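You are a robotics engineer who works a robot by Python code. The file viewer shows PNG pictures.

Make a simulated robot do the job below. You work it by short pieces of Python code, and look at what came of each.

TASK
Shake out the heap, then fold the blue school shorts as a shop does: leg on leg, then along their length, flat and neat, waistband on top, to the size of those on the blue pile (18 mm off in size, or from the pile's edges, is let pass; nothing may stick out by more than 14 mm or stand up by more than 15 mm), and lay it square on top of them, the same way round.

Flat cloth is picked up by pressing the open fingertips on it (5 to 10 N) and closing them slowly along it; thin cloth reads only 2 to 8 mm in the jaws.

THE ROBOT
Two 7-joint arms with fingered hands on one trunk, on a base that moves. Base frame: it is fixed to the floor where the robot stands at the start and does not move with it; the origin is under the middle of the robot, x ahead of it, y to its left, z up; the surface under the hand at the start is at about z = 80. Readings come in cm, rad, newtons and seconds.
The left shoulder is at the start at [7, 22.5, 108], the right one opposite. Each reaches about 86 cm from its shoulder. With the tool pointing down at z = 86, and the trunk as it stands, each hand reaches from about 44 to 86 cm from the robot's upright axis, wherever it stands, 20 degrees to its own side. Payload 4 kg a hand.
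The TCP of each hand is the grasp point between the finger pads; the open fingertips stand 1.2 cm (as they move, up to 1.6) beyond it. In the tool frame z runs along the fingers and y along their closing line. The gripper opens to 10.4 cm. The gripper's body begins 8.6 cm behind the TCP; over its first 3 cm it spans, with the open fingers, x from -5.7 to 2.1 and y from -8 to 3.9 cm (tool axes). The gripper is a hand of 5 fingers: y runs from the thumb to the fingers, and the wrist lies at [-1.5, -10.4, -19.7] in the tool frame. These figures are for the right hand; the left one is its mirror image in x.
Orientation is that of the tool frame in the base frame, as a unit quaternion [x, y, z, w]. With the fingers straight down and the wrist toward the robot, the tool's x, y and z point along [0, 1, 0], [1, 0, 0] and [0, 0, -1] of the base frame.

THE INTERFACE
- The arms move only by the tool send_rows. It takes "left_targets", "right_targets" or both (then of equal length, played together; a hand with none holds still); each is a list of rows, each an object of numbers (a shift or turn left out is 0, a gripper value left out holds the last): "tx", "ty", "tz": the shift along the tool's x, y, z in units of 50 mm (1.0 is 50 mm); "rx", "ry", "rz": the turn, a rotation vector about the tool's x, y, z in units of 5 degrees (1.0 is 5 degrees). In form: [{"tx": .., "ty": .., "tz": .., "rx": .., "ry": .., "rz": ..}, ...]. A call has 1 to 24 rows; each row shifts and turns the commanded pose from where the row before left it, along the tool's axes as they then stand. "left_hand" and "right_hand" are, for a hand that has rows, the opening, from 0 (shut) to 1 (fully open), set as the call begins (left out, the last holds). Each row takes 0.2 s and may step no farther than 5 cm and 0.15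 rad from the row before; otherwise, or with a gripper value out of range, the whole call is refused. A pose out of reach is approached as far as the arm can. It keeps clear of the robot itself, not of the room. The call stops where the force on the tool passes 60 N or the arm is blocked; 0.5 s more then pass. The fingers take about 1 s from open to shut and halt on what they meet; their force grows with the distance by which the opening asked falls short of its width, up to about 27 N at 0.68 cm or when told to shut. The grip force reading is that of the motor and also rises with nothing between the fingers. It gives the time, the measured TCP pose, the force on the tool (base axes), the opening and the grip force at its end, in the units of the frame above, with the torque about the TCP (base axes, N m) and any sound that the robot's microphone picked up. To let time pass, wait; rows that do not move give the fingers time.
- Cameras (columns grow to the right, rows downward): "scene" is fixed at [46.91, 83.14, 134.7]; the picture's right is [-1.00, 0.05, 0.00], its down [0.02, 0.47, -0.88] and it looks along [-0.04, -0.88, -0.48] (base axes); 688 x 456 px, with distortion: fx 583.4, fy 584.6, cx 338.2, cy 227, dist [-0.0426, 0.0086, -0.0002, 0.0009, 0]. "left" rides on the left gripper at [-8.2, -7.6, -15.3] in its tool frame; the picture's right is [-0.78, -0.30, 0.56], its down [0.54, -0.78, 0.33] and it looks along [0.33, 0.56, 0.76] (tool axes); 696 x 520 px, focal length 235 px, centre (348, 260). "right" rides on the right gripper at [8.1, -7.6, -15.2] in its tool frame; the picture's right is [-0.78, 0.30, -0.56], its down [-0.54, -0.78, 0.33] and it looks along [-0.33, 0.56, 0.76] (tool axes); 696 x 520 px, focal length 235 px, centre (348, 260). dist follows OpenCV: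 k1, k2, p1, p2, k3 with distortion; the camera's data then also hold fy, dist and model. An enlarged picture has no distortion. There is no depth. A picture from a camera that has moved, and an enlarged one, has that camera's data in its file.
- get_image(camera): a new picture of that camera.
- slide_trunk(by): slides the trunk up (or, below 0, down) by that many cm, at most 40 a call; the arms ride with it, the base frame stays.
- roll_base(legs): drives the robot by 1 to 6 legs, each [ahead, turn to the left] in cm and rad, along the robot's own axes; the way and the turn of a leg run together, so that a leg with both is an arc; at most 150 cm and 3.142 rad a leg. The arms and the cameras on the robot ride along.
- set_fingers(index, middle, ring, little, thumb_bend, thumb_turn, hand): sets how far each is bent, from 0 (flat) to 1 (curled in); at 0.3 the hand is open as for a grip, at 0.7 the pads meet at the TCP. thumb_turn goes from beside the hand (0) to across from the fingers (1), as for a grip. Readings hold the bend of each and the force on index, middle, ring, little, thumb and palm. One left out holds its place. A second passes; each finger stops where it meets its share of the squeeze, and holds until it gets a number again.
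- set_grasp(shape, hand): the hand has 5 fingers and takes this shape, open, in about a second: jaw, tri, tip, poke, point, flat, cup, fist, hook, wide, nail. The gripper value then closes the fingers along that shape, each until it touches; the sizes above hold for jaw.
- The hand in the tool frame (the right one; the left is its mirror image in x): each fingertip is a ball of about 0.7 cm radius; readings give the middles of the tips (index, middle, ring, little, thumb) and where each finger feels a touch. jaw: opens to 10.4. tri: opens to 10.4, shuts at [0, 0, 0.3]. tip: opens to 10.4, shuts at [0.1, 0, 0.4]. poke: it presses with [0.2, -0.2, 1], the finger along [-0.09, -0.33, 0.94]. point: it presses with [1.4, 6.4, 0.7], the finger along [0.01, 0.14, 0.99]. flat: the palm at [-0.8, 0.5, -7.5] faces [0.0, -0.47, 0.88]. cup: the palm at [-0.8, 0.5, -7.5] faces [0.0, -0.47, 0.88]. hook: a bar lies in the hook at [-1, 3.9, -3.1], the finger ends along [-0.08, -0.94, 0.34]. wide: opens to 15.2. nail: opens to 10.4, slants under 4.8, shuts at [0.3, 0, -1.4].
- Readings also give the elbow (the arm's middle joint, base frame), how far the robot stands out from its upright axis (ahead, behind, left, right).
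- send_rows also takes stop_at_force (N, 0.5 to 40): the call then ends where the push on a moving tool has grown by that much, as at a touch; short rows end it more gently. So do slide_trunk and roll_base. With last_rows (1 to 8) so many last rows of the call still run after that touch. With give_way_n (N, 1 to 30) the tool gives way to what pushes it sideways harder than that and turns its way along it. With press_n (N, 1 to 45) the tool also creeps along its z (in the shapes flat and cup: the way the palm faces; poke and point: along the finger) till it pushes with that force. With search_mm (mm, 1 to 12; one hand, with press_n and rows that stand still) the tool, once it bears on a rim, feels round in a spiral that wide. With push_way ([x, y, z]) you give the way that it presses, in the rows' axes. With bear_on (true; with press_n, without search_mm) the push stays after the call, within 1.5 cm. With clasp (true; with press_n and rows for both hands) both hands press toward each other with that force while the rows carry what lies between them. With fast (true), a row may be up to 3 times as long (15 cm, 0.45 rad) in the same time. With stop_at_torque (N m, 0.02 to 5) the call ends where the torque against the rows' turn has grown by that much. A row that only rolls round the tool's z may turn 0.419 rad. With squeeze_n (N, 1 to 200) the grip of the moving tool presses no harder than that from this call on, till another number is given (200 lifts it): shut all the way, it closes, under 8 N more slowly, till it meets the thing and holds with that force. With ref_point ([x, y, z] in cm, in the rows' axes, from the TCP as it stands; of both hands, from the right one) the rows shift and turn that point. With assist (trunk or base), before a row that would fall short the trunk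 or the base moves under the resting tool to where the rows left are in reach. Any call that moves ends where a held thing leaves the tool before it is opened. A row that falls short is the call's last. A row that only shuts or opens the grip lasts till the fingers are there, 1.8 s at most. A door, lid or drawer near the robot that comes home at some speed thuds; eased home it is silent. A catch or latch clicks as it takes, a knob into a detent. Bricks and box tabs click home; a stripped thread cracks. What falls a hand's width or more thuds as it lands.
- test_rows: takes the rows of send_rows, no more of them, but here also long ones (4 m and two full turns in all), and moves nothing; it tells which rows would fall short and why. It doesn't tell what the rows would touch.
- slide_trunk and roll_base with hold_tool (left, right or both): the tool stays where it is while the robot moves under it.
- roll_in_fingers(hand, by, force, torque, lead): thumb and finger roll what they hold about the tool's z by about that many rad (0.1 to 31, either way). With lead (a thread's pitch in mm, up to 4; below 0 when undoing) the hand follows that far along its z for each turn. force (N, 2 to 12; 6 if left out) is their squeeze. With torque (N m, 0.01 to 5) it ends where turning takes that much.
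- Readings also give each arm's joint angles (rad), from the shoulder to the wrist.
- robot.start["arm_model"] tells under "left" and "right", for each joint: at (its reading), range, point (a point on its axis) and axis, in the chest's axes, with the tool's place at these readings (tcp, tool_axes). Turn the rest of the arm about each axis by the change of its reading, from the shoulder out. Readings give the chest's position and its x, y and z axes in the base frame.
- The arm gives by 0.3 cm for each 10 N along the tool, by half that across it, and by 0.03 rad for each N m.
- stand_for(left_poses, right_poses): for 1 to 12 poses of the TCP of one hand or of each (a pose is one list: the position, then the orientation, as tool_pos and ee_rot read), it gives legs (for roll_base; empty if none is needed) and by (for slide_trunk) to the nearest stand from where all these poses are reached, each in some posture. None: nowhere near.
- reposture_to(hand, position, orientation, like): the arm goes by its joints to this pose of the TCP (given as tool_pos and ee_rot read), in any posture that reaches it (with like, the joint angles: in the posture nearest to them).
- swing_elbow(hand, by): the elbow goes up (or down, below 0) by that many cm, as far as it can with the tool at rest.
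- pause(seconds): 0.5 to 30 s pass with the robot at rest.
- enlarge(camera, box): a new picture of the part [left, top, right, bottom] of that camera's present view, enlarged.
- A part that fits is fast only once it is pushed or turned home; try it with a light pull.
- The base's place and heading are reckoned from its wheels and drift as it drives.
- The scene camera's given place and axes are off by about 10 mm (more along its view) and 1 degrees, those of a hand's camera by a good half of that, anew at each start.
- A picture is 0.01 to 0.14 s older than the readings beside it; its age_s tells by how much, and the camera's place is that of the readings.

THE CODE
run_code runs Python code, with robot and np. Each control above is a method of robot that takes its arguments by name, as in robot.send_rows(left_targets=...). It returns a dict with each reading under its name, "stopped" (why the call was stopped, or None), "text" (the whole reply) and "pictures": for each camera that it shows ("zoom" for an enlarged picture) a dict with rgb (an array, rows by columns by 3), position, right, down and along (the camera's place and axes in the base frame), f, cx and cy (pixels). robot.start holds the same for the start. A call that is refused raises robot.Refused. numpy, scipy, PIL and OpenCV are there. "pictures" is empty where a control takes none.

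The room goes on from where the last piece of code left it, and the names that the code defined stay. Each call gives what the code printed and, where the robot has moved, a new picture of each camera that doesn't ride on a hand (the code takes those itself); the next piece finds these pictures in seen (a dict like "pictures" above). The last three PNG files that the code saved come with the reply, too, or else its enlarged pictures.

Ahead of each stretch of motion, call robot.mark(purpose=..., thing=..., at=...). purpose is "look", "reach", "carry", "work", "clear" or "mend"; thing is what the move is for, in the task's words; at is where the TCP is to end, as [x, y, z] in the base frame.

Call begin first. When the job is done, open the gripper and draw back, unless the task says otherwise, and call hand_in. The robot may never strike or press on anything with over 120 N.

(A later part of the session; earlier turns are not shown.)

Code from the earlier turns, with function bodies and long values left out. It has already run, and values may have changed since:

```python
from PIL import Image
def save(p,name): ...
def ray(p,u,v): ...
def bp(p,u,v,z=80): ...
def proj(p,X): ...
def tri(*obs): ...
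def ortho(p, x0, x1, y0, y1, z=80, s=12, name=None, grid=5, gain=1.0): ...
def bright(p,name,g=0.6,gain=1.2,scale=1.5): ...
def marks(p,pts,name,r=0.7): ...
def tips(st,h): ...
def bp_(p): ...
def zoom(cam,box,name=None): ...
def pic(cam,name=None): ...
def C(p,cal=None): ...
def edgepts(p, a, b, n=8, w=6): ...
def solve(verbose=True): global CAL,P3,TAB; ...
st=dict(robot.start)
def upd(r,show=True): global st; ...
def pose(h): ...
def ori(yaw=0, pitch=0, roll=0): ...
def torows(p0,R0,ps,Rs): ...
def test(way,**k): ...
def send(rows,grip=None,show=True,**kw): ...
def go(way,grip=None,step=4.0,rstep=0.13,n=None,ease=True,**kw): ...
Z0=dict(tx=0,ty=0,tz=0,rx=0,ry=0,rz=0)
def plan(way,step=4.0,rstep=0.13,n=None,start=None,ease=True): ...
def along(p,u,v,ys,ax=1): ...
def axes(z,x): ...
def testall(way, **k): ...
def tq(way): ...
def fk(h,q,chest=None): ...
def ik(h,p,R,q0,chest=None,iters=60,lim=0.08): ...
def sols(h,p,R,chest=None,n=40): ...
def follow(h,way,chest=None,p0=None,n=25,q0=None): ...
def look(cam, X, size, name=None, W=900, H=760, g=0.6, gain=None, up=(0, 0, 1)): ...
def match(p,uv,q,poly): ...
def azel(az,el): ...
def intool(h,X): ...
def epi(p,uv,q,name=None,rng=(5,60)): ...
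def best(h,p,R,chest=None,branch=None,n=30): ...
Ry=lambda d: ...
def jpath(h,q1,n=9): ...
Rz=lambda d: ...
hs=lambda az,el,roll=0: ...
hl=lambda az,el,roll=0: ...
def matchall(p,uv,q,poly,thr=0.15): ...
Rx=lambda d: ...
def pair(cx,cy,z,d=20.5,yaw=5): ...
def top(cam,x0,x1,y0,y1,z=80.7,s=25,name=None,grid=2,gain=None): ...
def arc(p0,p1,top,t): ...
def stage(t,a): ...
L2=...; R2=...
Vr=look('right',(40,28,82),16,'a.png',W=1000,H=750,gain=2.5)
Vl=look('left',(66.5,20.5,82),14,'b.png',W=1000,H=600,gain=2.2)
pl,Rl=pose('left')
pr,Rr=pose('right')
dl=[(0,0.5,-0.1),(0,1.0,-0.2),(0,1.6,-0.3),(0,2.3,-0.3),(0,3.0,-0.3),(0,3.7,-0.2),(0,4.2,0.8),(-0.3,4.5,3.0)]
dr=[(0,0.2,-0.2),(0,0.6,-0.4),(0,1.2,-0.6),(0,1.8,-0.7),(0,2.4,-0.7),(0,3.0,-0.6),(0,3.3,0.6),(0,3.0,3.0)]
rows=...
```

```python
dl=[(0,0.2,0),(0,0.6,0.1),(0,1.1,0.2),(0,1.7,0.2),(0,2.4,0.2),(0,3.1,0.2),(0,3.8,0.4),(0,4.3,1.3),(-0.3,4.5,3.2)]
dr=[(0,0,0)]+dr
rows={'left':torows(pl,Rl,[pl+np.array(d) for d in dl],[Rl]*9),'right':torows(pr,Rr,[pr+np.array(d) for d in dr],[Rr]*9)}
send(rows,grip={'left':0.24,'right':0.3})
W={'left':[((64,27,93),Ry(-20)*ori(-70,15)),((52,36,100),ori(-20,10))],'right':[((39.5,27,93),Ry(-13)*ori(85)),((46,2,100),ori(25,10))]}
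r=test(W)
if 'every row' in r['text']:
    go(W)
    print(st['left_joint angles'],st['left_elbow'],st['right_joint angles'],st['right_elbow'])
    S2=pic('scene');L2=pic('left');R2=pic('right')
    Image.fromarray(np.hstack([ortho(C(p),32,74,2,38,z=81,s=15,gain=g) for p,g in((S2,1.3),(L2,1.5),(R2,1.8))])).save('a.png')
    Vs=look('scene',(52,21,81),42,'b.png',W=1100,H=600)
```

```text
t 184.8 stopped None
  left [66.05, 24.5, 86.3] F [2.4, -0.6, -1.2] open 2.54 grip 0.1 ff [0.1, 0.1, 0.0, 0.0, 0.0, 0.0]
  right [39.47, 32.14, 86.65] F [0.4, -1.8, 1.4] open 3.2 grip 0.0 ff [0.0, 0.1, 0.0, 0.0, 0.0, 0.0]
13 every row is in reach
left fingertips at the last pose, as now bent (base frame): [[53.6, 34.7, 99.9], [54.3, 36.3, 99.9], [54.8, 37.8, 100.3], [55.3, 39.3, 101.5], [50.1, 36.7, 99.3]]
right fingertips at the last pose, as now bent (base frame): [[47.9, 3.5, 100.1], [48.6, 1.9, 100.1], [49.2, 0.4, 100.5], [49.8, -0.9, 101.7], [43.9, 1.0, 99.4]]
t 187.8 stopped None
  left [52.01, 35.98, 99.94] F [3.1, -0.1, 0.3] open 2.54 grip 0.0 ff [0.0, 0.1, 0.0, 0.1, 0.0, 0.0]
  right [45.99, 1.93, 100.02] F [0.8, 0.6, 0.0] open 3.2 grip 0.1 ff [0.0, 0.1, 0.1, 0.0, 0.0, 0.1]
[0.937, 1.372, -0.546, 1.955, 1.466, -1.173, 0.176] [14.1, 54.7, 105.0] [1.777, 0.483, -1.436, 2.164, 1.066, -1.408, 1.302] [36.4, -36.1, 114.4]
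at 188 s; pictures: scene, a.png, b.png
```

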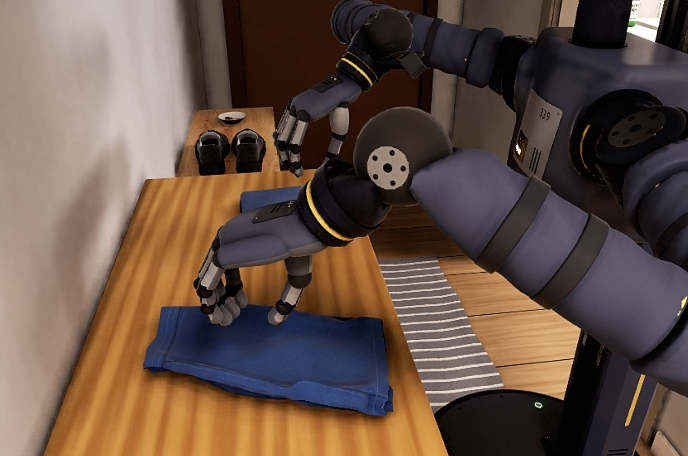

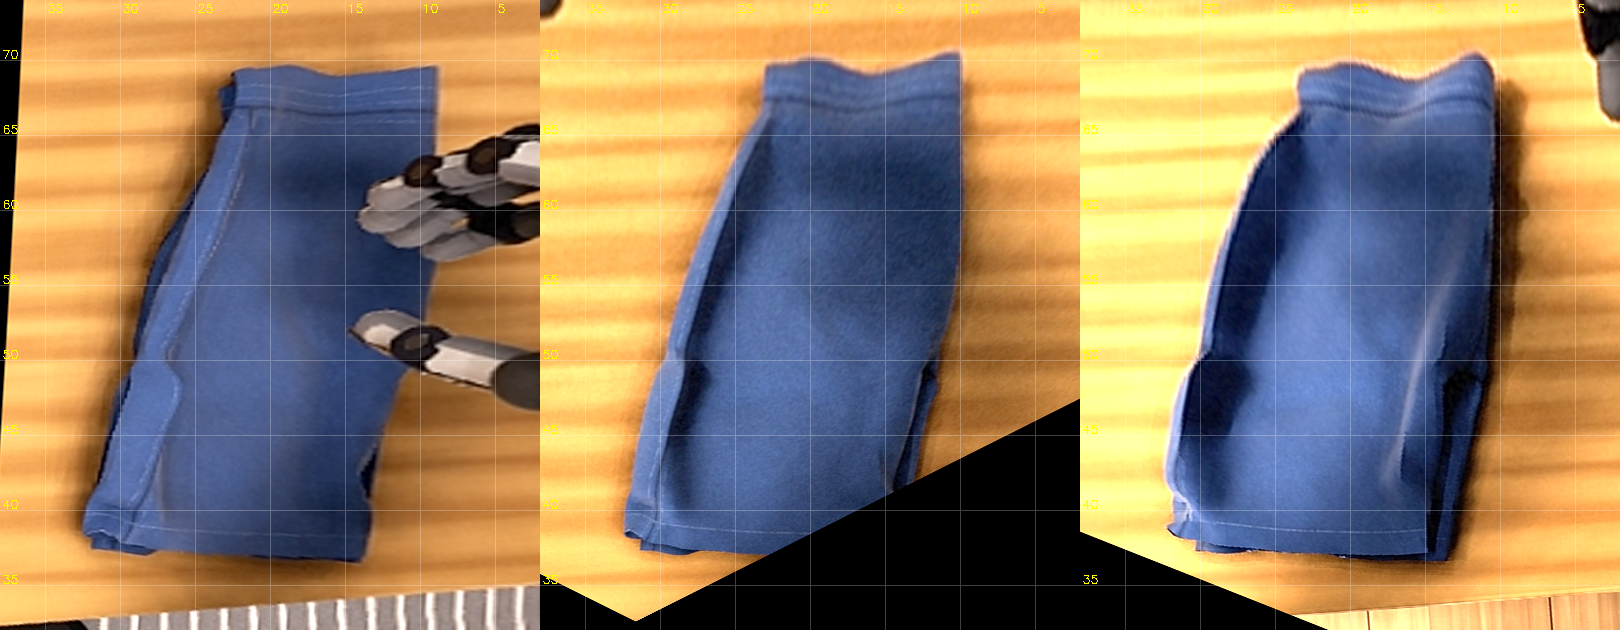

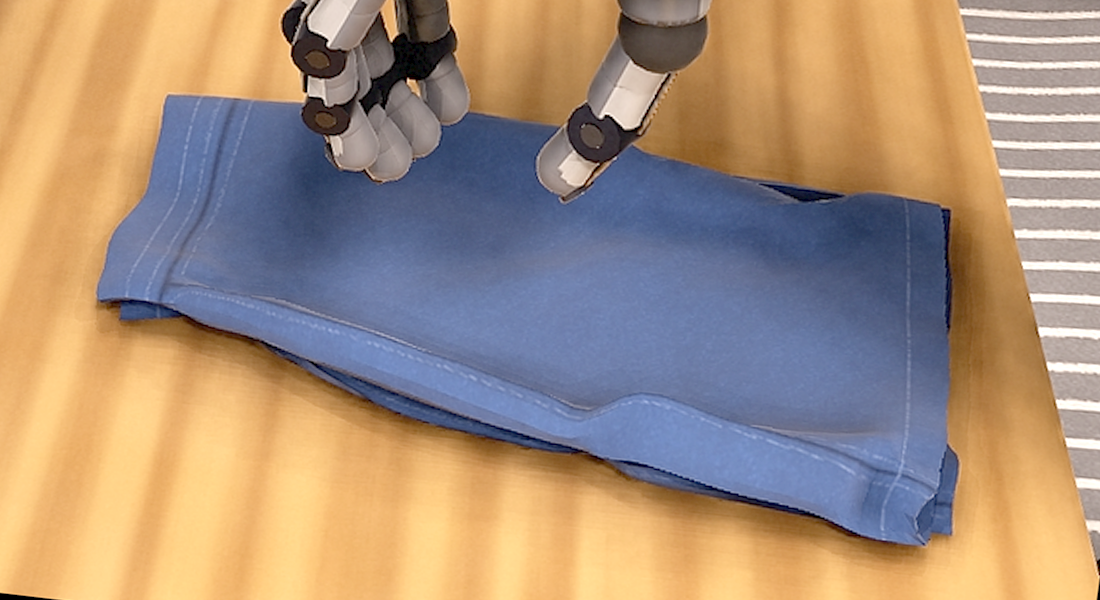

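```python
robot.mark(purpose='work',thing='pat the folded shorts flat',at=[55,27,88])
r=upd(robot.set_grasp(shape='flat',hand='left')); print(st['left_fingertips'],st['left_bend'])
r=upd(robot.set_grasp(shape='flat',hand='right')); print(st['right_fingertips'])
n=np.array([0,-0.47,0.88]);n/=np.linalg.norm(n);f=np.array([0,0.88,0.47]);f/=np.linalg.norm(f)
for t in st['left_fingertips']+[[0.8,0.5,-7.5],[1.5,-10.4,-19.7]]: print(np.round([t[0],np.dot(t,f),np.dot(t,n)],2))
Vs=look('scene',np.array(st['left_tool_pos'])+[-3,0,7],36,'a.png',W=1000,H=700)
R2=pic('right');bright(R2,'b.png',gain=1.6)
```

```text
t 188.7 stopped None
  left [52.03, 35.97, 99.96] F [2.7, 0.0, 0.1] open 9.6 grip 0.0 ff [0.0, 0.0, 0.0, 0.0, 0.1, 0.0]
  right [46.0, 1.97, 100.03] F [0.9, 0.1, -0.5] open 3.2 grip 0.0 ff [0.0, 0.0, 0.0, 0.0, 0.0, 0.0]
[[-1.19, 9.42, -2.18], [1.12, 9.94, -1.23], [3.25, 9.48, -2.07], [5.47, 7.02, -2.94], [-4.52, 5.51, -4.65]] [0.02, 0.05, 0.02, 0.11, 0.33, 0.14]
t 189.6 stopped None
  left [52.03, 35.99, 99.94] F [2.6, -0.2, -0.3] open 0.0 grip 0.1 ff [0.0, 0.1, 0.0, 0.0, 0.0, 0.0]
  right [46.0, 1.98, 100.03] F [1.3, 0.3, -0.3] open 9.6 grip 0.2 ff [0.0, 0.0, 0.1, 0.0, 0.1, 0.0]
[[1.09, 9.14, -2.05], [-1.04, 10.12, -1.41], [-3.22, 9.01, -1.76], [-5.39, 7.24, -3.22], [4.29, 5.41, -4.52]]
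[-1.24  7.3  -6.77]
[ 1.11  8.41 -6.75]
[ 3.32  7.45 -6.69]
[ 5.56  4.9  -6.85]
[-4.11  2.86 -6.85]
[ 0.8  -3.09 -6.85]
[  1.5  -18.45 -12.48]
at 190 s; pictures: scene, a.png, b.png
```

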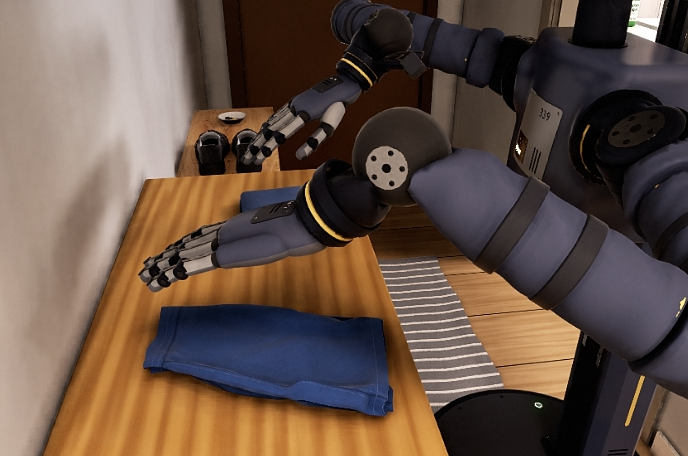

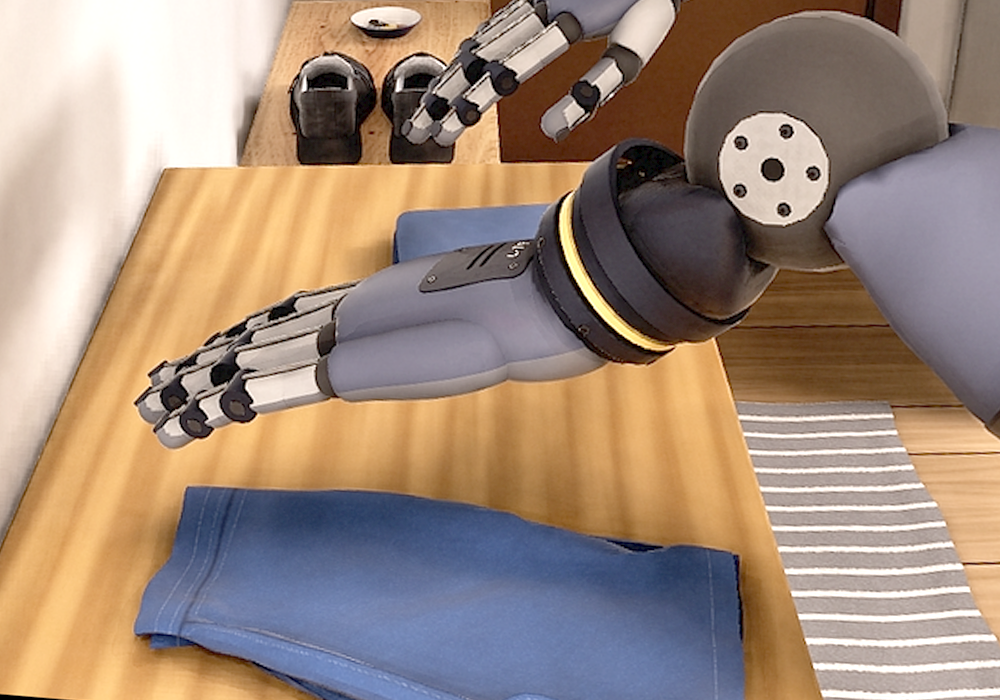

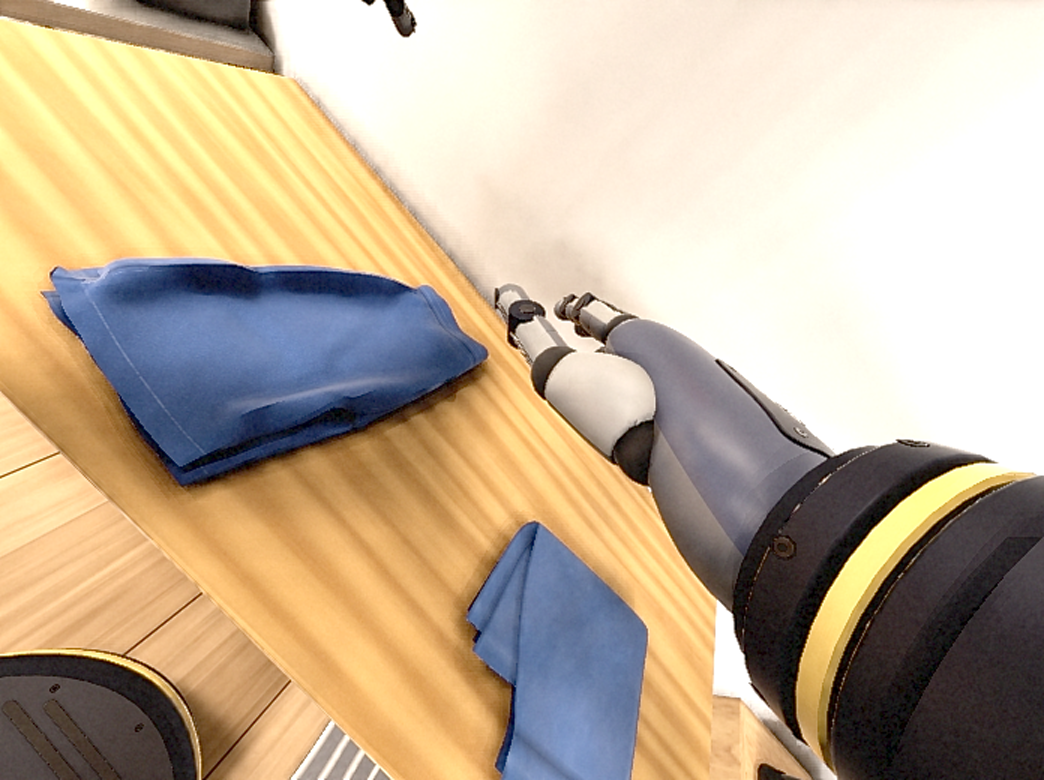

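```python
nP=np.array([0,-0.47,0.88]);nP/=np.linalg.norm(nP);fP=np.array([0,0.88,0.47]);fP/=np.linalg.norm(fP)
def flatp(h,x,y,z,yaw,pitch=26,roll=0):
    R=ori(yaw,pitch,roll); c=np.array([1.0 if h=='left' else -1.0,0,0])+2*fP-6.1*nP
    return np.array([x,y,z])-R.apply(c),R
W={'left':[flatp('left',46,29,89,-10),flatp('left',44.5,28.8,84,-10),flatp('left',44.5,29.8,81.4,-10)],
   'right':[flatp('right',58,10,90,12),flatp('right',60.5,11.5,84,8),flatp('right',60.5,11.5,81.4,8)]}
print(tq(W)); follow('left',W['left']+[flatp('left',52,28,87,-14),flatp('left',59,25.5,81.4,-18)]);follow('right',W['right']);
```

```text
every row is in reach
   left [43.64 28.4  82.98] q [ 0.9   1.59 -1.46  2.43 -0.12 -0.67  1.58] elbow [  8.22  55.54 107.38] wrist [27.07 33.85 95.6 ] err 0.04
   left [42.14 28.2  77.98] q [ 1.7   1.51 -2.49  2.42 -0.45 -0.78  1.82] elbow [ 10.26  55.38 106.88] wrist [24.64 32.81 91.13] err 0.04
   left [42.14 29.2  75.38] q [ 1.62  1.48 -2.49  2.34 -0.58 -0.78  1.94] elbow [ 11.37  55.25 106.65] wrist [24.64 33.81 88.53] err 0.04
   left [49.6  27.57 80.98] q [ 1.83  1.37 -2.4   2.26 -0.17 -0.63  1.73] elbow [ 15.04  54.57 108.69] wrist [32.47 33.38 94.13] err 0.04
   left [56.58 25.24 75.38] q [ 1.6   1.09 -2.27  1.94 -0.38 -0.55  2.02] elbow [ 23.68  51.04 107.19] wrist [39.89 32.23 88.53] err 0.04
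   right [55.62 10.52 83.98] q [ 1.44  0.14 -1.78  1.79  0.27 -1.4   1.7 ] elbow [ 39.64 -25.11 103.4 ] wrist [38.29  5.29 97.13] err 0.0
   right [58.16 12.18 77.98] q [ 1.34  0.03 -1.84  1.55  0.19 -1.34  1.76] elbow [ 39.02 -21.61  99.82] wrist [40.51  8.18 91.13] err 0.0
   right [58.16 12.18 75.38] q [ 1.29  0.02 -1.87  1.51  0.15 -1.31  1.79] elbow [ 38.61 -21.22  98.4 ] wrist [40.51  8.18 88.53] err 0.0
at 190 s; pictures: scene
```

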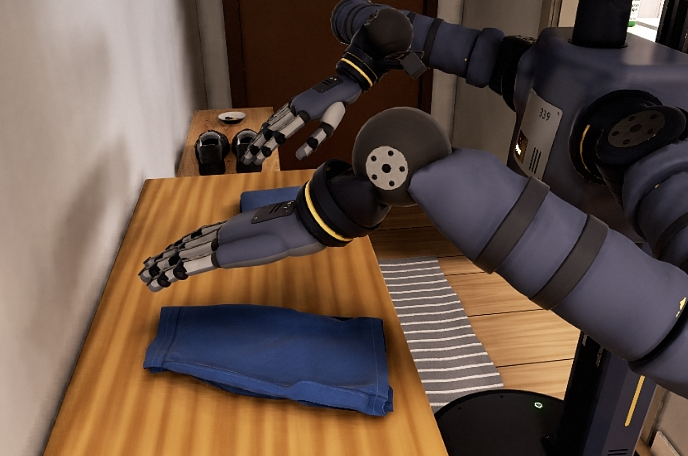

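```python
s=pic('scene','a.png')
look('scene',(52,20,81),50,'b.png')
top('scene',30,80,-38,40,z=81,s=12,name='c.png',grid=5)
```

```text
at 190 s; pictures: a.png, b.png, c.png
```

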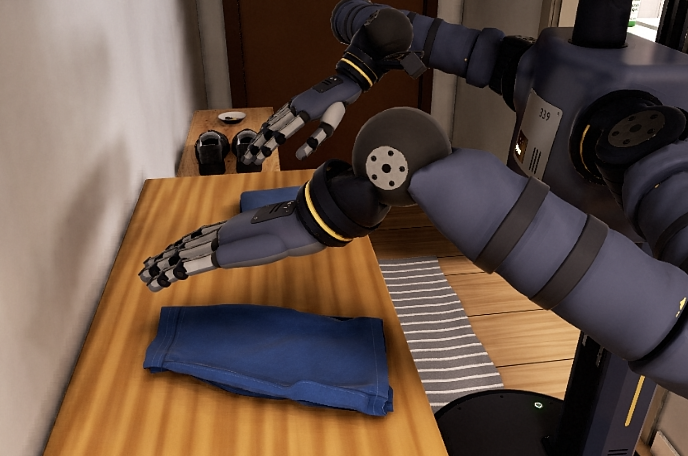

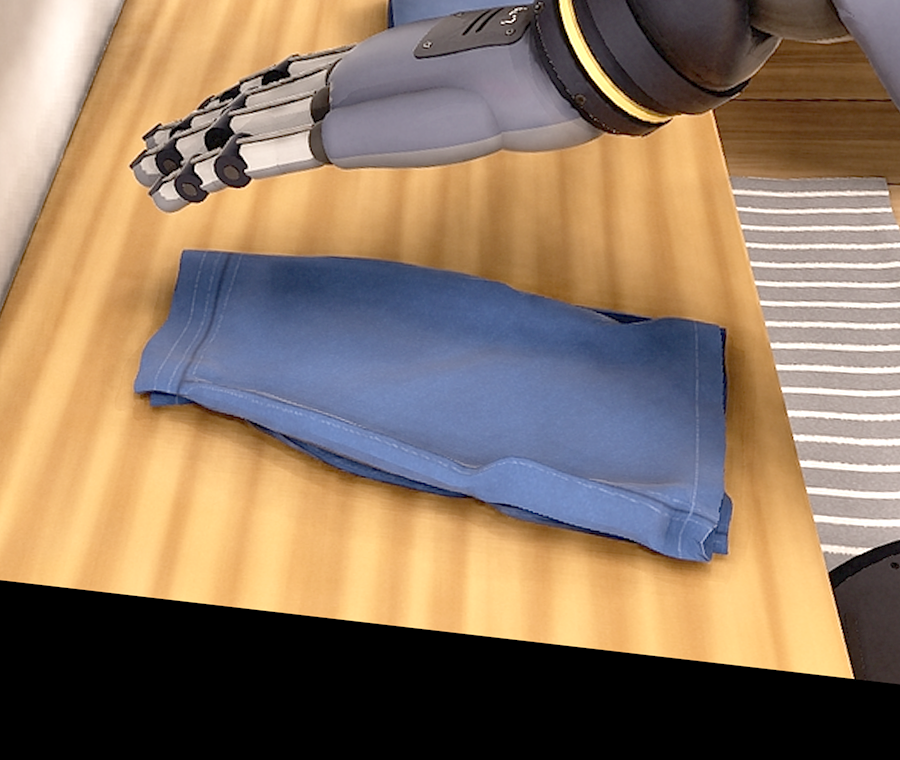

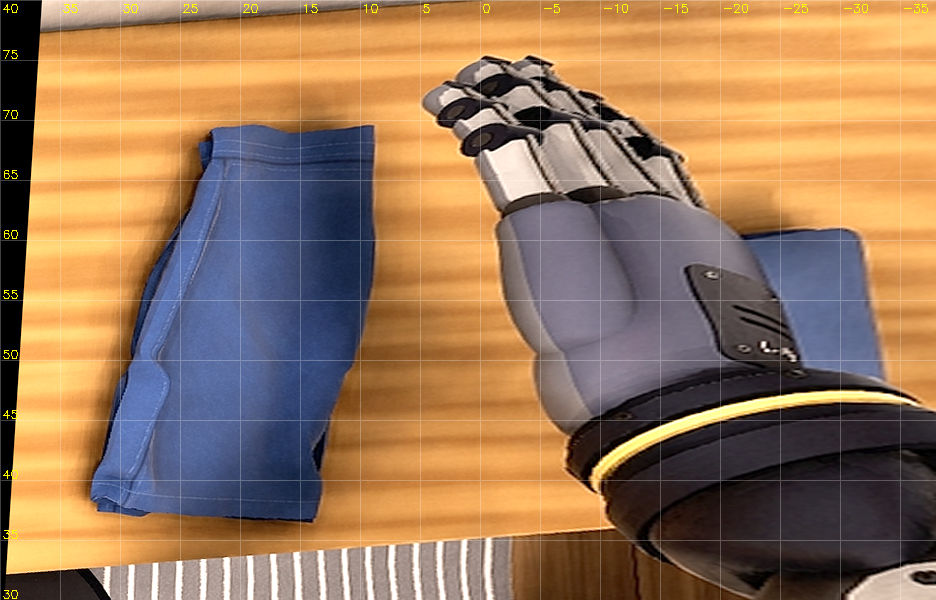

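```python
W={'left':[flatp('left',46,29,89,-10),flatp('left',44.5,28.8,84,-10),flatp('left',44.5,29.8,81.6,-10)],'right':[flatp('right',58,10,90,12),flatp('right',60.5,11.5,84,8),flatp('right',60.5,11.5,81.6,8)]}
robot.mark(purpose='work',thing='blue school shorts',at=[float(v) for v in W['left'][-1][0]])
r=test(W)
if 'every row' in r['text']:
    r=go(W)
    print(st['left_joint angles'],st['right_joint angles'],st['left_elbow'],st['right_elbow'])
    look('scene',(52,20,81),50,'b.png')
```

```text
9 every row is in reach
left fingertips at the last pose, as now bent (base frame): [[49.3, 26.7, 82.1], [50.9, 28.7, 81.9], [50.3, 31.0, 82.0], [48.1, 33.7, 82.2], [44.4, 24.6, 82.3]]
right fingertips at the last pose, as now bent (base frame): [[65.4, 14.1, 81.4], [66.7, 12.1, 81.3], [65.9, 9.9, 81.1], [64.0, 7.4, 81.6], [60.4, 16.7, 82.1]]
t 191.9 stopped None
  left [42.02, 29.13, 75.61] F [1.9, 0.1, 1.8] open 0.0 grip 0.1 ff [0.0, 0.0, 0.1, 0.1, 0.0, 0.0]
  right [58.25, 12.02, 75.59] F [-0.3, -0.7, 1.7] open 0.0 grip 0.0 ff [0.0, 0.0, 0.0, 0.1, 0.0, 0.0]
[0.353, 1.517, -1.169, 2.354, -0.506, -0.726, 1.806] [1.299, 0.024, -1.861, 1.515, 0.155, -1.314, 1.78] [9.0, 55.4, 104.8] [38.7, -21.4, 98.5]
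at 192 s; pictures: scene, b.png
```

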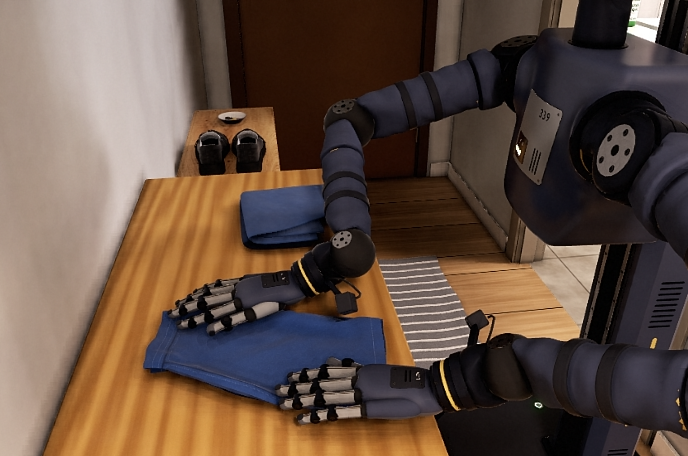

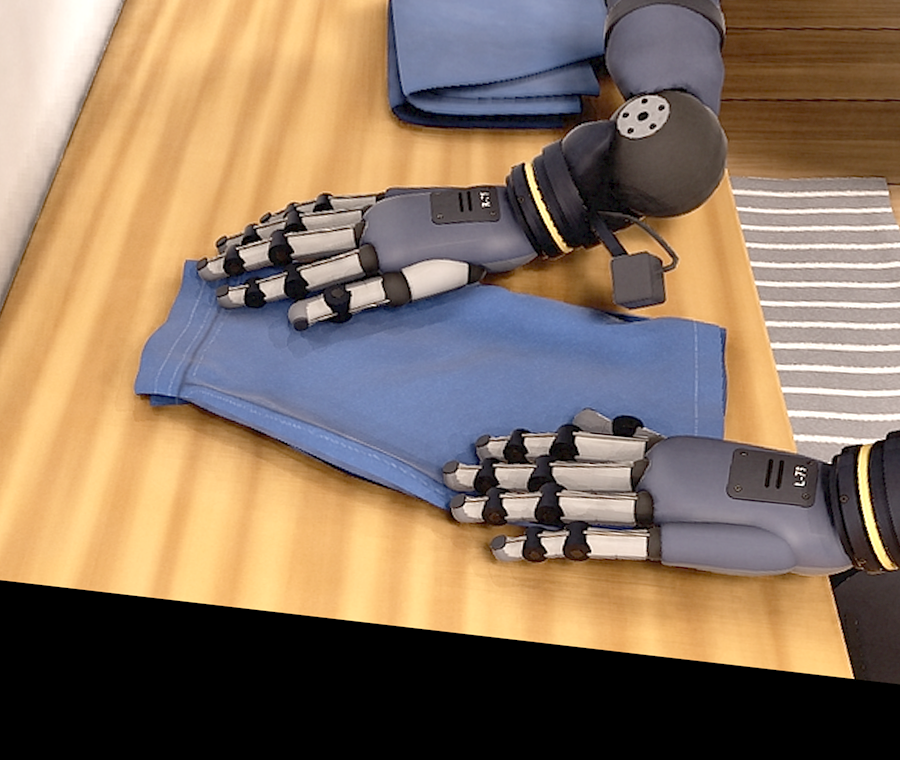

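```python
r=send({'left':[Z0]*6,'right':[Z0]*6},press_n=12)
print(r['text'][:1500])
print(tips(st,'left').round(1),tips(st,'right').round(1))
look('scene',(52,20,81),50,'b.png')
```

```text
t 193.6 stopped None
  left [42.05, 29.09, 74.48] F [2.9, 0.7, 6.6] open 0.0 grip 0.1 ff [0.0, 0.0, 0.1, 0.0, 0.0, 0.1]
  right [58.11, 12.07, 74.48] F [-0.1, 0.8, 6.0] open 0.0 grip 0.2 ff [0.1, 0.0, 0.0, 0.0, 0.1, 0.0]
t: 193.6
left_tool_pos: [42.05, 29.09, 74.48]
left_ee_rot: [0.746, 0.626, 0.144, 0.175]
left_contact_force: [2.9, 0.7, 6.6]
left_mean force: [2.6, 0.49, 3.73]
left_ft_torque: [-0.3, 0.22, -0.01]
left_opening: 0.0
left_grasp_force: 0.1
left_shape: flat
left_bend: [0.0, 0.0, 0.0, 0.0, 0.7, 0.0]
left_finger forces: [0.0, 0.0, 0.1, 0.0, 0.0, 0.1]
left_fingertips: [[-1.22, 9.7, -2.58], [1.12, 10.71, -2.07], [3.32, 9.72, -2.39], [5.56, 7.55, -3.73], [-4.01, 5.67, -4.67]]
left_joint angles: [0.332, 1.491, -1.176, 2.323, -0.56, -0.726, 1.84]
left_elbow: [9.2, 55.2, 103.9]
right_tool_pos: [58.11, 12.07, 74.48]
right_ee_rot: [0.639, 0.735, 0.173, 0.149]
right_contact_force: [-0.1, 0.8, 6.0]
right_mean force: [0.49, 0.49, 3.98]
right_ft_torque: [0.01, 0.05, -0.36]
right_opening: 0.0
right_grasp_force: 0.2
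right_shape: flat
right_bend: [0.0, 0.0, 0.0, 0.01, 0.7, 0.0]
right_finger forces: [0.1, 0.0, 0.0, 0.0, 0.1, 0.0]
right_fingertips: [[1.29, 10.02, -3.34], [-1.01, 10.84, -2.14], [-3.28, 9.84, -2.39], [-5.51, 7.49, -3.62], [4.07, 5.66, -4.7]]
right_joint angles: [1.271, 0.019, -1.871, 1.494, 0.122, -1.306, 1.796]
right_elbow: [38.4, -21.2, 97.6]
left joints allow a turn about the tool's z of: [4.887, -1.92]
right joints allow a turn about the tool's z of: [1.047, -2.618]
trunk travel left (down, up): [-57.4, 36.6]
robot x, y, heading: [-0.17, 0.03, -0.003]
stands out: [68.0, 27.0, 62.0, 31.0]
chest position: [-0.07, -0.02, 107.92]
chest axes: [[1.0, -0.0001, 0.0008], [0.0001, 1.0, 0.000
[[49.3 26.6 81.1]
 [50.8 28.7 81.1]
 [50.2 31.  80.9]
 [48.1 33.7 81.1]
 [44.3 24.6 81.2]] [[65.4 14.4 81.9]
 [66.9 12.3 81.2]
 [66.2  9.9 81. ]
 [63.9  7.3 81. ]
 [60.5 16.5 81.2]]
at 194 s; pictures: scene, b.png
```

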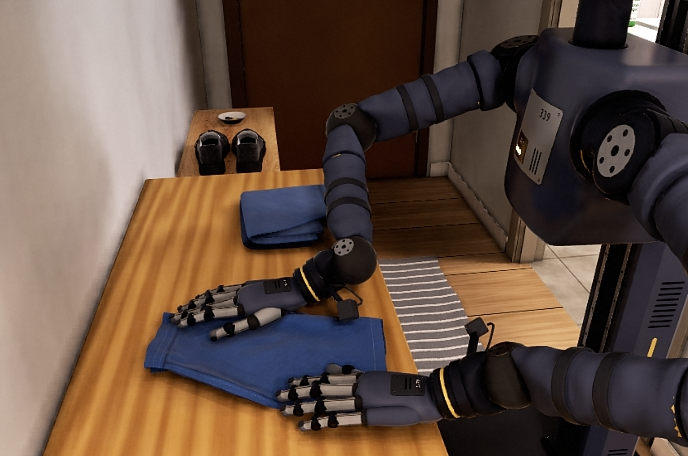

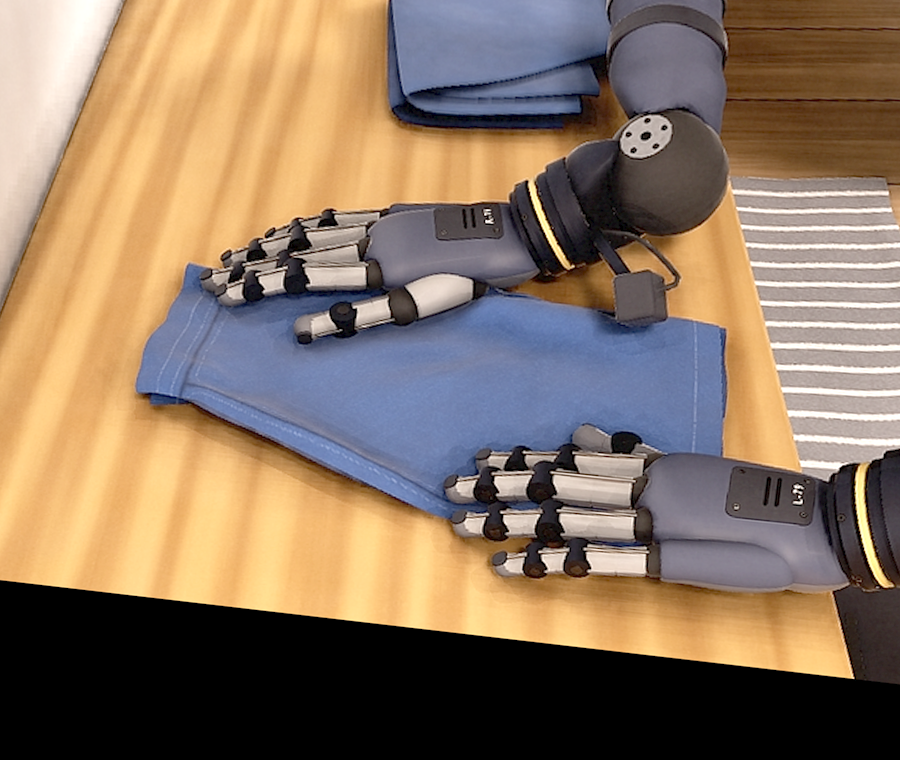

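```python
pl,Rl=pose('left'); pr,Rr=pose('right')
W={'left':[(pl+[0,0,3.5],Rl),flatp('left',52,27.5,88,-14),flatp('left',59,24.5,86.5,-18)],
   'right':[(pr+[0,0,4],Rr),(pr+[-1,-5,14],ori(8,20)),((56,2,97),ori(8,14))]}
robot.mark(purpose='work',thing='blue school shorts',at=[float(v) for v in flatp('left',59,25.5,80.6,-18)[0]])
r=test(W)
if 'every row' in r['text']:
    r=go(W)
    print(st['left_joint angles'],st['right_joint angles'],st['left_elbow'],st['right_elbow'])
    look('scene',(52,20,81),50,'b.png')
    look('right',(52,20,81),50,'c.png')
    bright(pic('left'),'d.png')
```

```text
8 every row is in reach
left fingertips at the last pose, as now bent (base frame): [[63.5, 20.8, 86.6], [65.2, 22.6, 86.5], [65.0, 25.0, 86.6], [63.2, 27.9, 86.7], [58.3, 19.4, 86.8]]
right fingertips at the last pose, as now bent (base frame): [[64.8, 4.5, 101.8], [66.2, 2.4, 101.3], [65.5, 0.1, 101.4], [63.3, -2.5, 102.0], [60.0, 6.7, 102.6]]
t 195.8 stopped None
  left [56.6, 24.3, 80.07] F [2.3, -0.9, 0.6] open 9.6 grip 0.1 ff [0.1, 0.0, 0.0, 0.0, 0.0, 0.0]
  right [56.1, 2.15, 96.81] F [-1.4, 0.8, -3.0] open 9.6 grip 0.1 ff [0.0, 0.0, 0.0, 0.0, 0.0, 0.0]
[0.745, 1.169, -1.077, 2.039, 0.323, -0.602, 1.007] [1.679, 0.356, -1.506, 1.878, 0.831, -1.48, 1.401] [17.5, 52.2, 97.7] [38.4, -32.1, 111.3]
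at 196 s; pictures: scene, b.png, c.png, d.png
```

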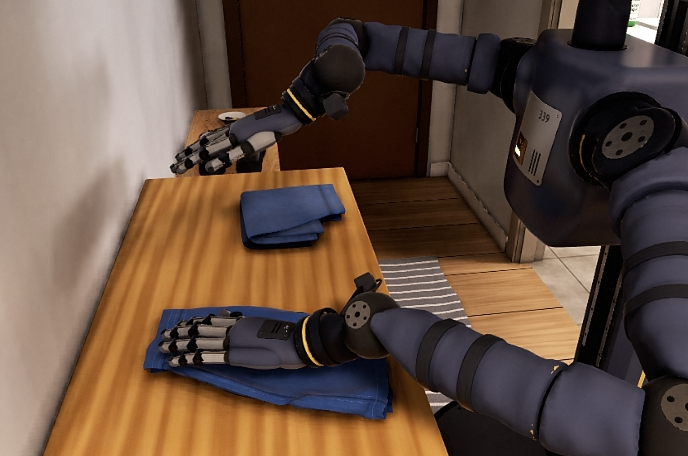

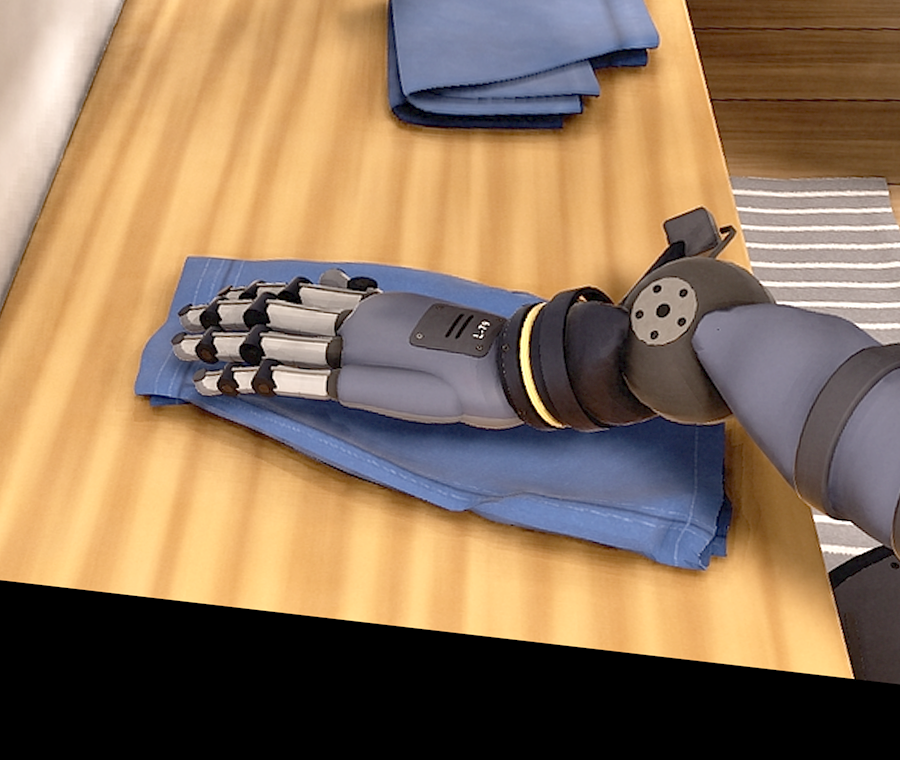

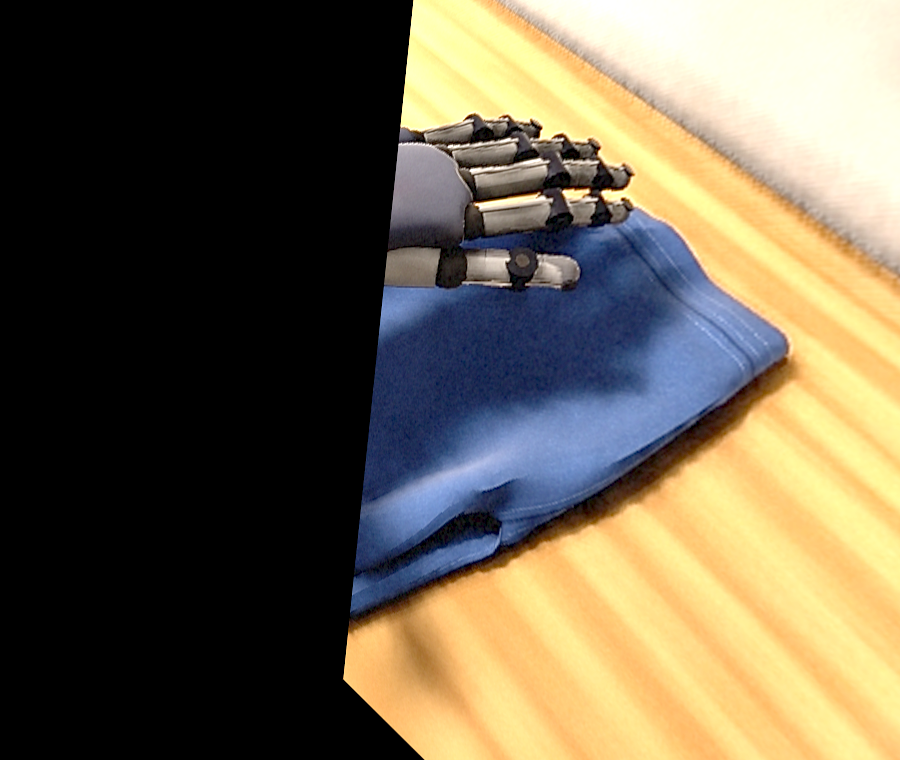

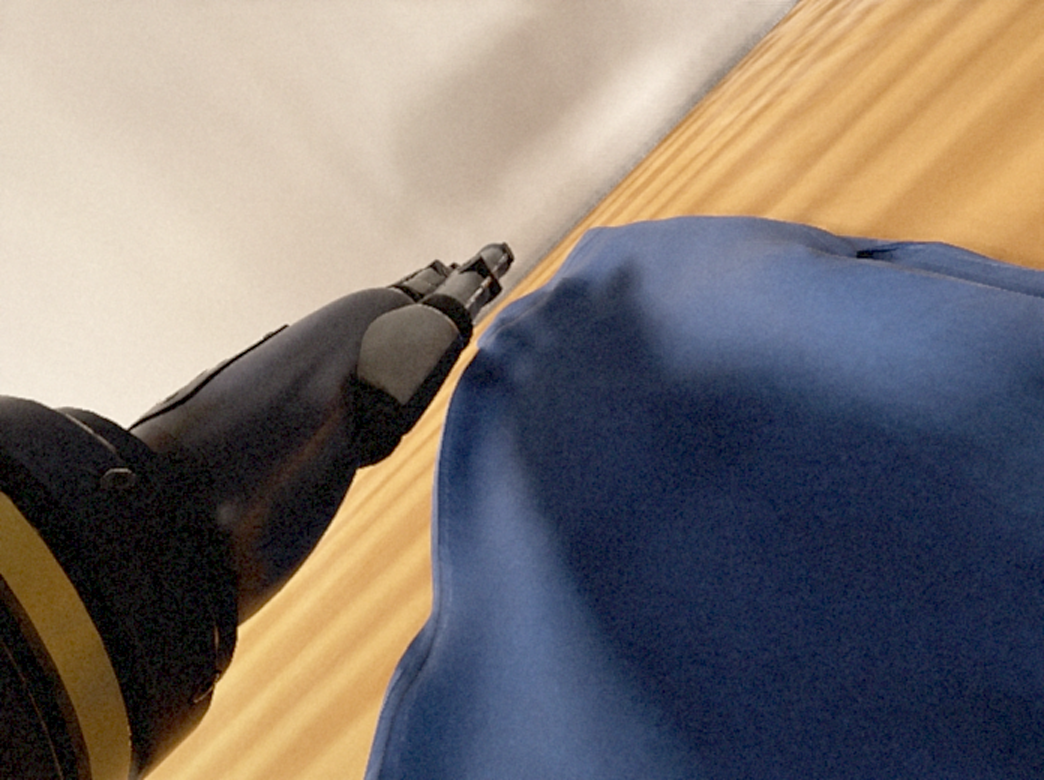

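```python
W={'left':[flatp('left',60,24.0,83.5,-18),flatp('left',60.3,24.8,81.2,-18)]}
r=go(W)
r=send({'left':[Z0]*6},press_n=12)
print(tips(st,'left').round(1))
look('scene',(52,20,81),50,'b.png')
look('right',(58,17,81),40,'c.png')
```

```text
t 196.9 stopped None
  left [57.83, 24.48, 75.22] F [0.6, -0.3, 1.6] open 9.6 grip 0.0 ff [0.1, 0.0, 0.0, 0.0, 0.1, 0.0]
  right [56.12, 2.15, 96.78] F [-0.8, -0.1, -2.5] open 9.6 grip 0.0 ff [0.0, 0.1, 0.0, 0.1, 0.0, 0.0]
t 198.6 stopped None
  left [57.89, 24.45, 74.48] F [1.1, -2.1, 10.8] open 0.0 grip 0.1 ff [0.1, 0.0, 0.0, 0.0, 0.1, 0.0]
  right [56.04, 2.06, 96.79] F [-1.5, -0.3, -1.7] open 9.6 grip 0.1 ff [0.1, 0.0, 0.1, 0.1, 0.0, 0.0]
[[64.7 21.  81. ]
 [66.3 22.8 81.1]
 [66.1 25.3 81. ]
 [64.4 28.2 81.2]
 [59.4 19.7 81.3]]
at 199 s; pictures: scene, b.png, c.png
```

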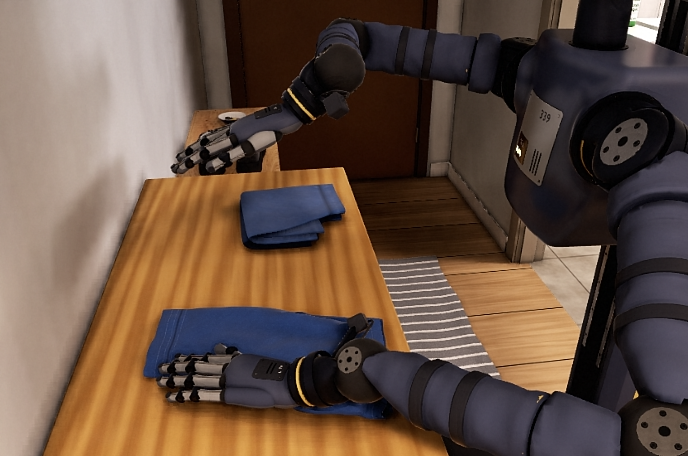

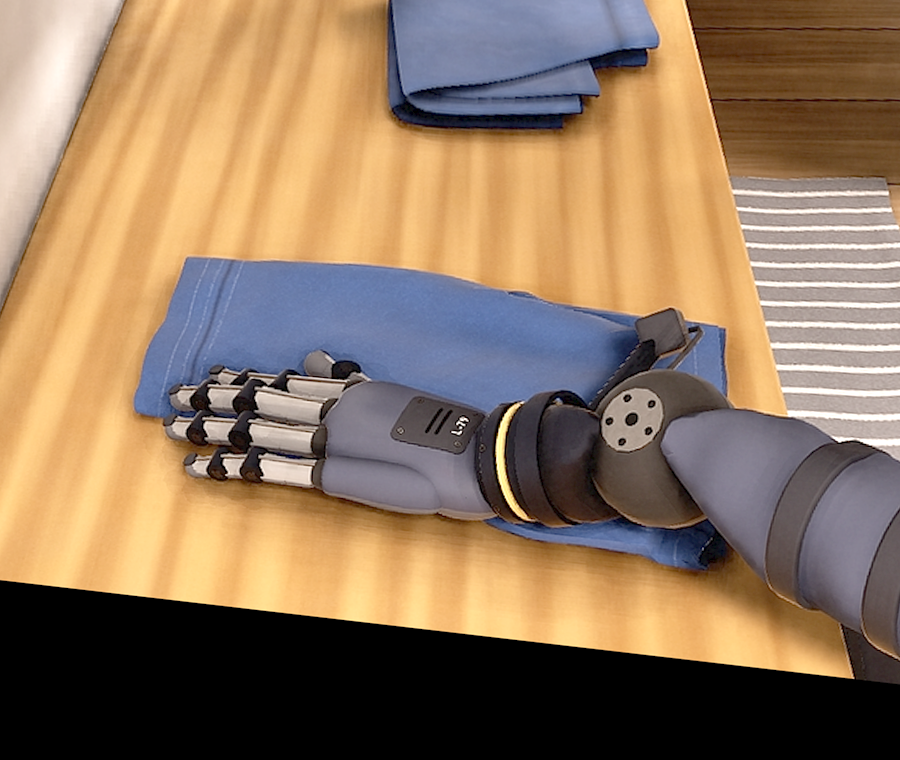

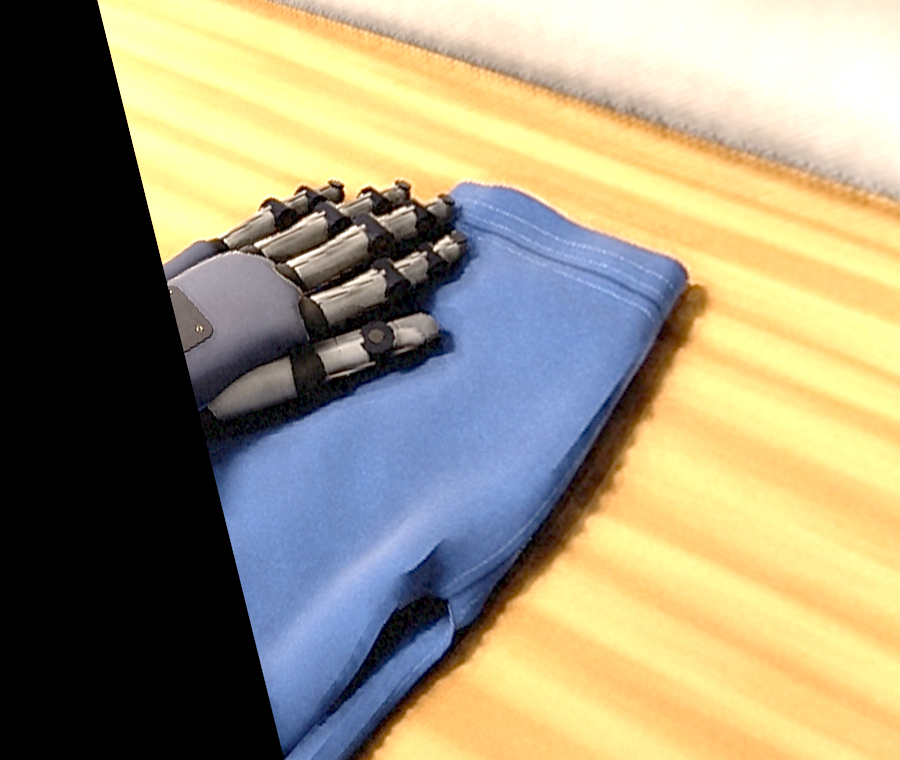

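```python
ch=[0,0,117]
pl,Rl=pose('left'); pr,Rr=pose('right')
WL=[((63,20,90),ori(-6,10)),((67.5,17.3,81.5),ori(0,-4)),((67,17.3,98),ori(0,0)),((57,17.3,97),ori(0,20)),((50,17.3,89),ori(0,35)),((47.5,17.3,83.5),ori(0,40)),((43,17.3,84),ori(0,40))]
follow('left',WL,chest=ch,p0=(pl+[0,0,9],Rl))
WR=[flatp('right',54,-4,94,60),flatp('right',62,17,88,72),flatp('right',62,17,81,72)]
follow('right',WR,chest=ch,p0=(pr+[0,0,9],Rr))
```

```text
left [63. 20. 90.] q [ 1.03  0.81 -1.13  1.77  0.61 -1.09  0.88] elbow [ 27.98  45.17 105.29] wrist [ 49.52  22.92 107.61] err 0.0
   left [67.5 17.3 81.5] q [ 1.07  0.51 -1.19  1.28  0.73 -1.12  0.78] elbow [ 33.35  37.02 103.34] wrist [ 58.46  18.8  101.9 ] err 0.0
   left [67.  17.3 98. ] q [ 1.28  0.58 -1.1   1.49  0.84 -1.39  0.79] elbow [ 34.56  39.2  109.71] wrist [ 56.56  18.8  117.72] err 0.0
   left [57.  17.3 97. ] q [ 1.05  0.86 -1.13  2.15  0.39 -1.37  1.19] elbow [ 27.23  46.33 106.31] wrist [ 40.44  18.8  111.96] err 0.0
   left [50.  17.3 89. ] q [ 0.68  0.95 -1.31  2.31 -0.37 -1.31  1.51] elbow [ 20.42  48.22 101.2 ] wrist [30.13 18.8  99.17] err 0.0
   left [47.5 17.3 83.5] q [ 0.52  0.93 -1.4   2.22 -0.72 -1.28  1.68] elbow [17.87 47.75 98.67] wrist [26.82 18.8  91.9 ] err 0.0
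   left [43.  17.3 84. ] q [ 0.44  0.97 -1.44  2.32 -0.82 -1.37  1.68] elbow [15.96 48.53 98.73] wrist [22.32 18.8  92.4 ] err 0.0
   right [52.02 -5.43 87.98] q [ 1.47  0.85 -1.96  1.9   0.64 -0.08  0.73] elbow [ 29.89 -46.16 113.93] wrist [ 44.31 -21.8  101.12] err 0.0
   right [60.36 15.19 81.98] q [ 1.48  0.03 -2.24  1.04  0.73  0.3   0.97] elbow [ 39.76 -22.03 112.73] wrist [56.22 -2.42 95.12] err 0.0
   right [60.36 15.19 74.98] q [ 1.3  -0.05 -2.27  0.8   0.7   0.4   0.94] elbow [ 38.34 -19.46 106.98] wrist [56.22 -2.42 88.12] err 0.0
at 199 s; pictures: none, as the robot has not moved
```

```python
robot.mark(purpose='reach',thing='waistband of the blue school shorts',at=[67.5,17.3,81.5])
r=upd(robot.slide_trunk(by=9))
pl,Rl=pose('left'); pr,Rr=pose('right')
W={'left':[((62,20,92),ori(-4,6))],'right':[flatp('right',54,-6,98,55)]}
r=test(W)
if 'every row' in r['text']:
    r=go(W)
    r=upd(robot.set_grasp(shape='jaw',hand='left'))
    print(st['left_joint angles'],st['right_joint angles'],st['left_elbow'],st['right_elbow'],st['chest position'])
    ls=look('scene',(54,20,81),45,'b.png')
    lr=look('right',(56,17,81),40,'c.png')
    ll=look('left',(60,19,81),40,'d.png')
```

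```text
t 200.3 stopped None
  left [57.86, 24.53, 82.71] F [3.2, 1.2, 1.3] open 0.0 grip 0.0 ff [0.1, 0.0, 0.1, 0.1, 0.1, 0.0]
  right [56.18, 2.15, 105.68] F [-1.0, -0.6, -1.1] open 9.6 grip 0.1 ff [0.1, 0.0, 0.1, 0.0, 0.0, 0.0]
8 every row is in reach
left fingertips at the last pose, as now bent (base frame): [[71.1, 18.2, 95.6], [72.3, 20.3, 95.2], [71.6, 22.5, 95.5], [69.3, 24.9, 96.6], [66.6, 15.6, 97.4]]
right fingertips at the last pose, as now bent (base frame): [[55.3, -0.5, 98.5], [57.7, -0.9, 97.9], [59.0, -2.8, 98.5], [59.3, -6.2, 98.6], [50.2, -2.4, 98.8]]
t 202.4 stopped None
  left [61.89, 19.87, 92.09] F [2.5, 0.8, 1.1] open 0.0 grip 0.1 ff [0.0, 0.1, 0.0, 0.1, 0.0, 0.0]
  right [51.83, -7.32, 91.98] F [0.7, -1.5, 1.9] open 9.6 grip 0.1 ff [0.0, 0.0, 0.0, 0.1, 0.0, 0.1]
t 203.3 stopped None
  left [61.89, 19.9, 92.07] F [2.6, 0.1, 1.1] open 9.74 grip 0.0 ff [0.1, 0.0, 0.0, 0.0, 0.0, 0.1]
  right [51.83, -7.28, 92.0] F [1.1, -2.0, 1.3] open 9.6 grip 0.0 ff [0.0, 0.0, 0.0, 0.0, 0.0, 0.0]
[1.086, 0.808, -1.124, 1.798, 0.705, -1.208, 0.883] [1.468, 0.958, -1.84, 2.018, 0.733, -0.222, 0.677] [28.7, 45.1, 106.5] [27.4, -48.4, 114.4] [0.02, 0.0, 117.0]
at 204 s; pictures: scene, b.png, c.png, d.png
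```

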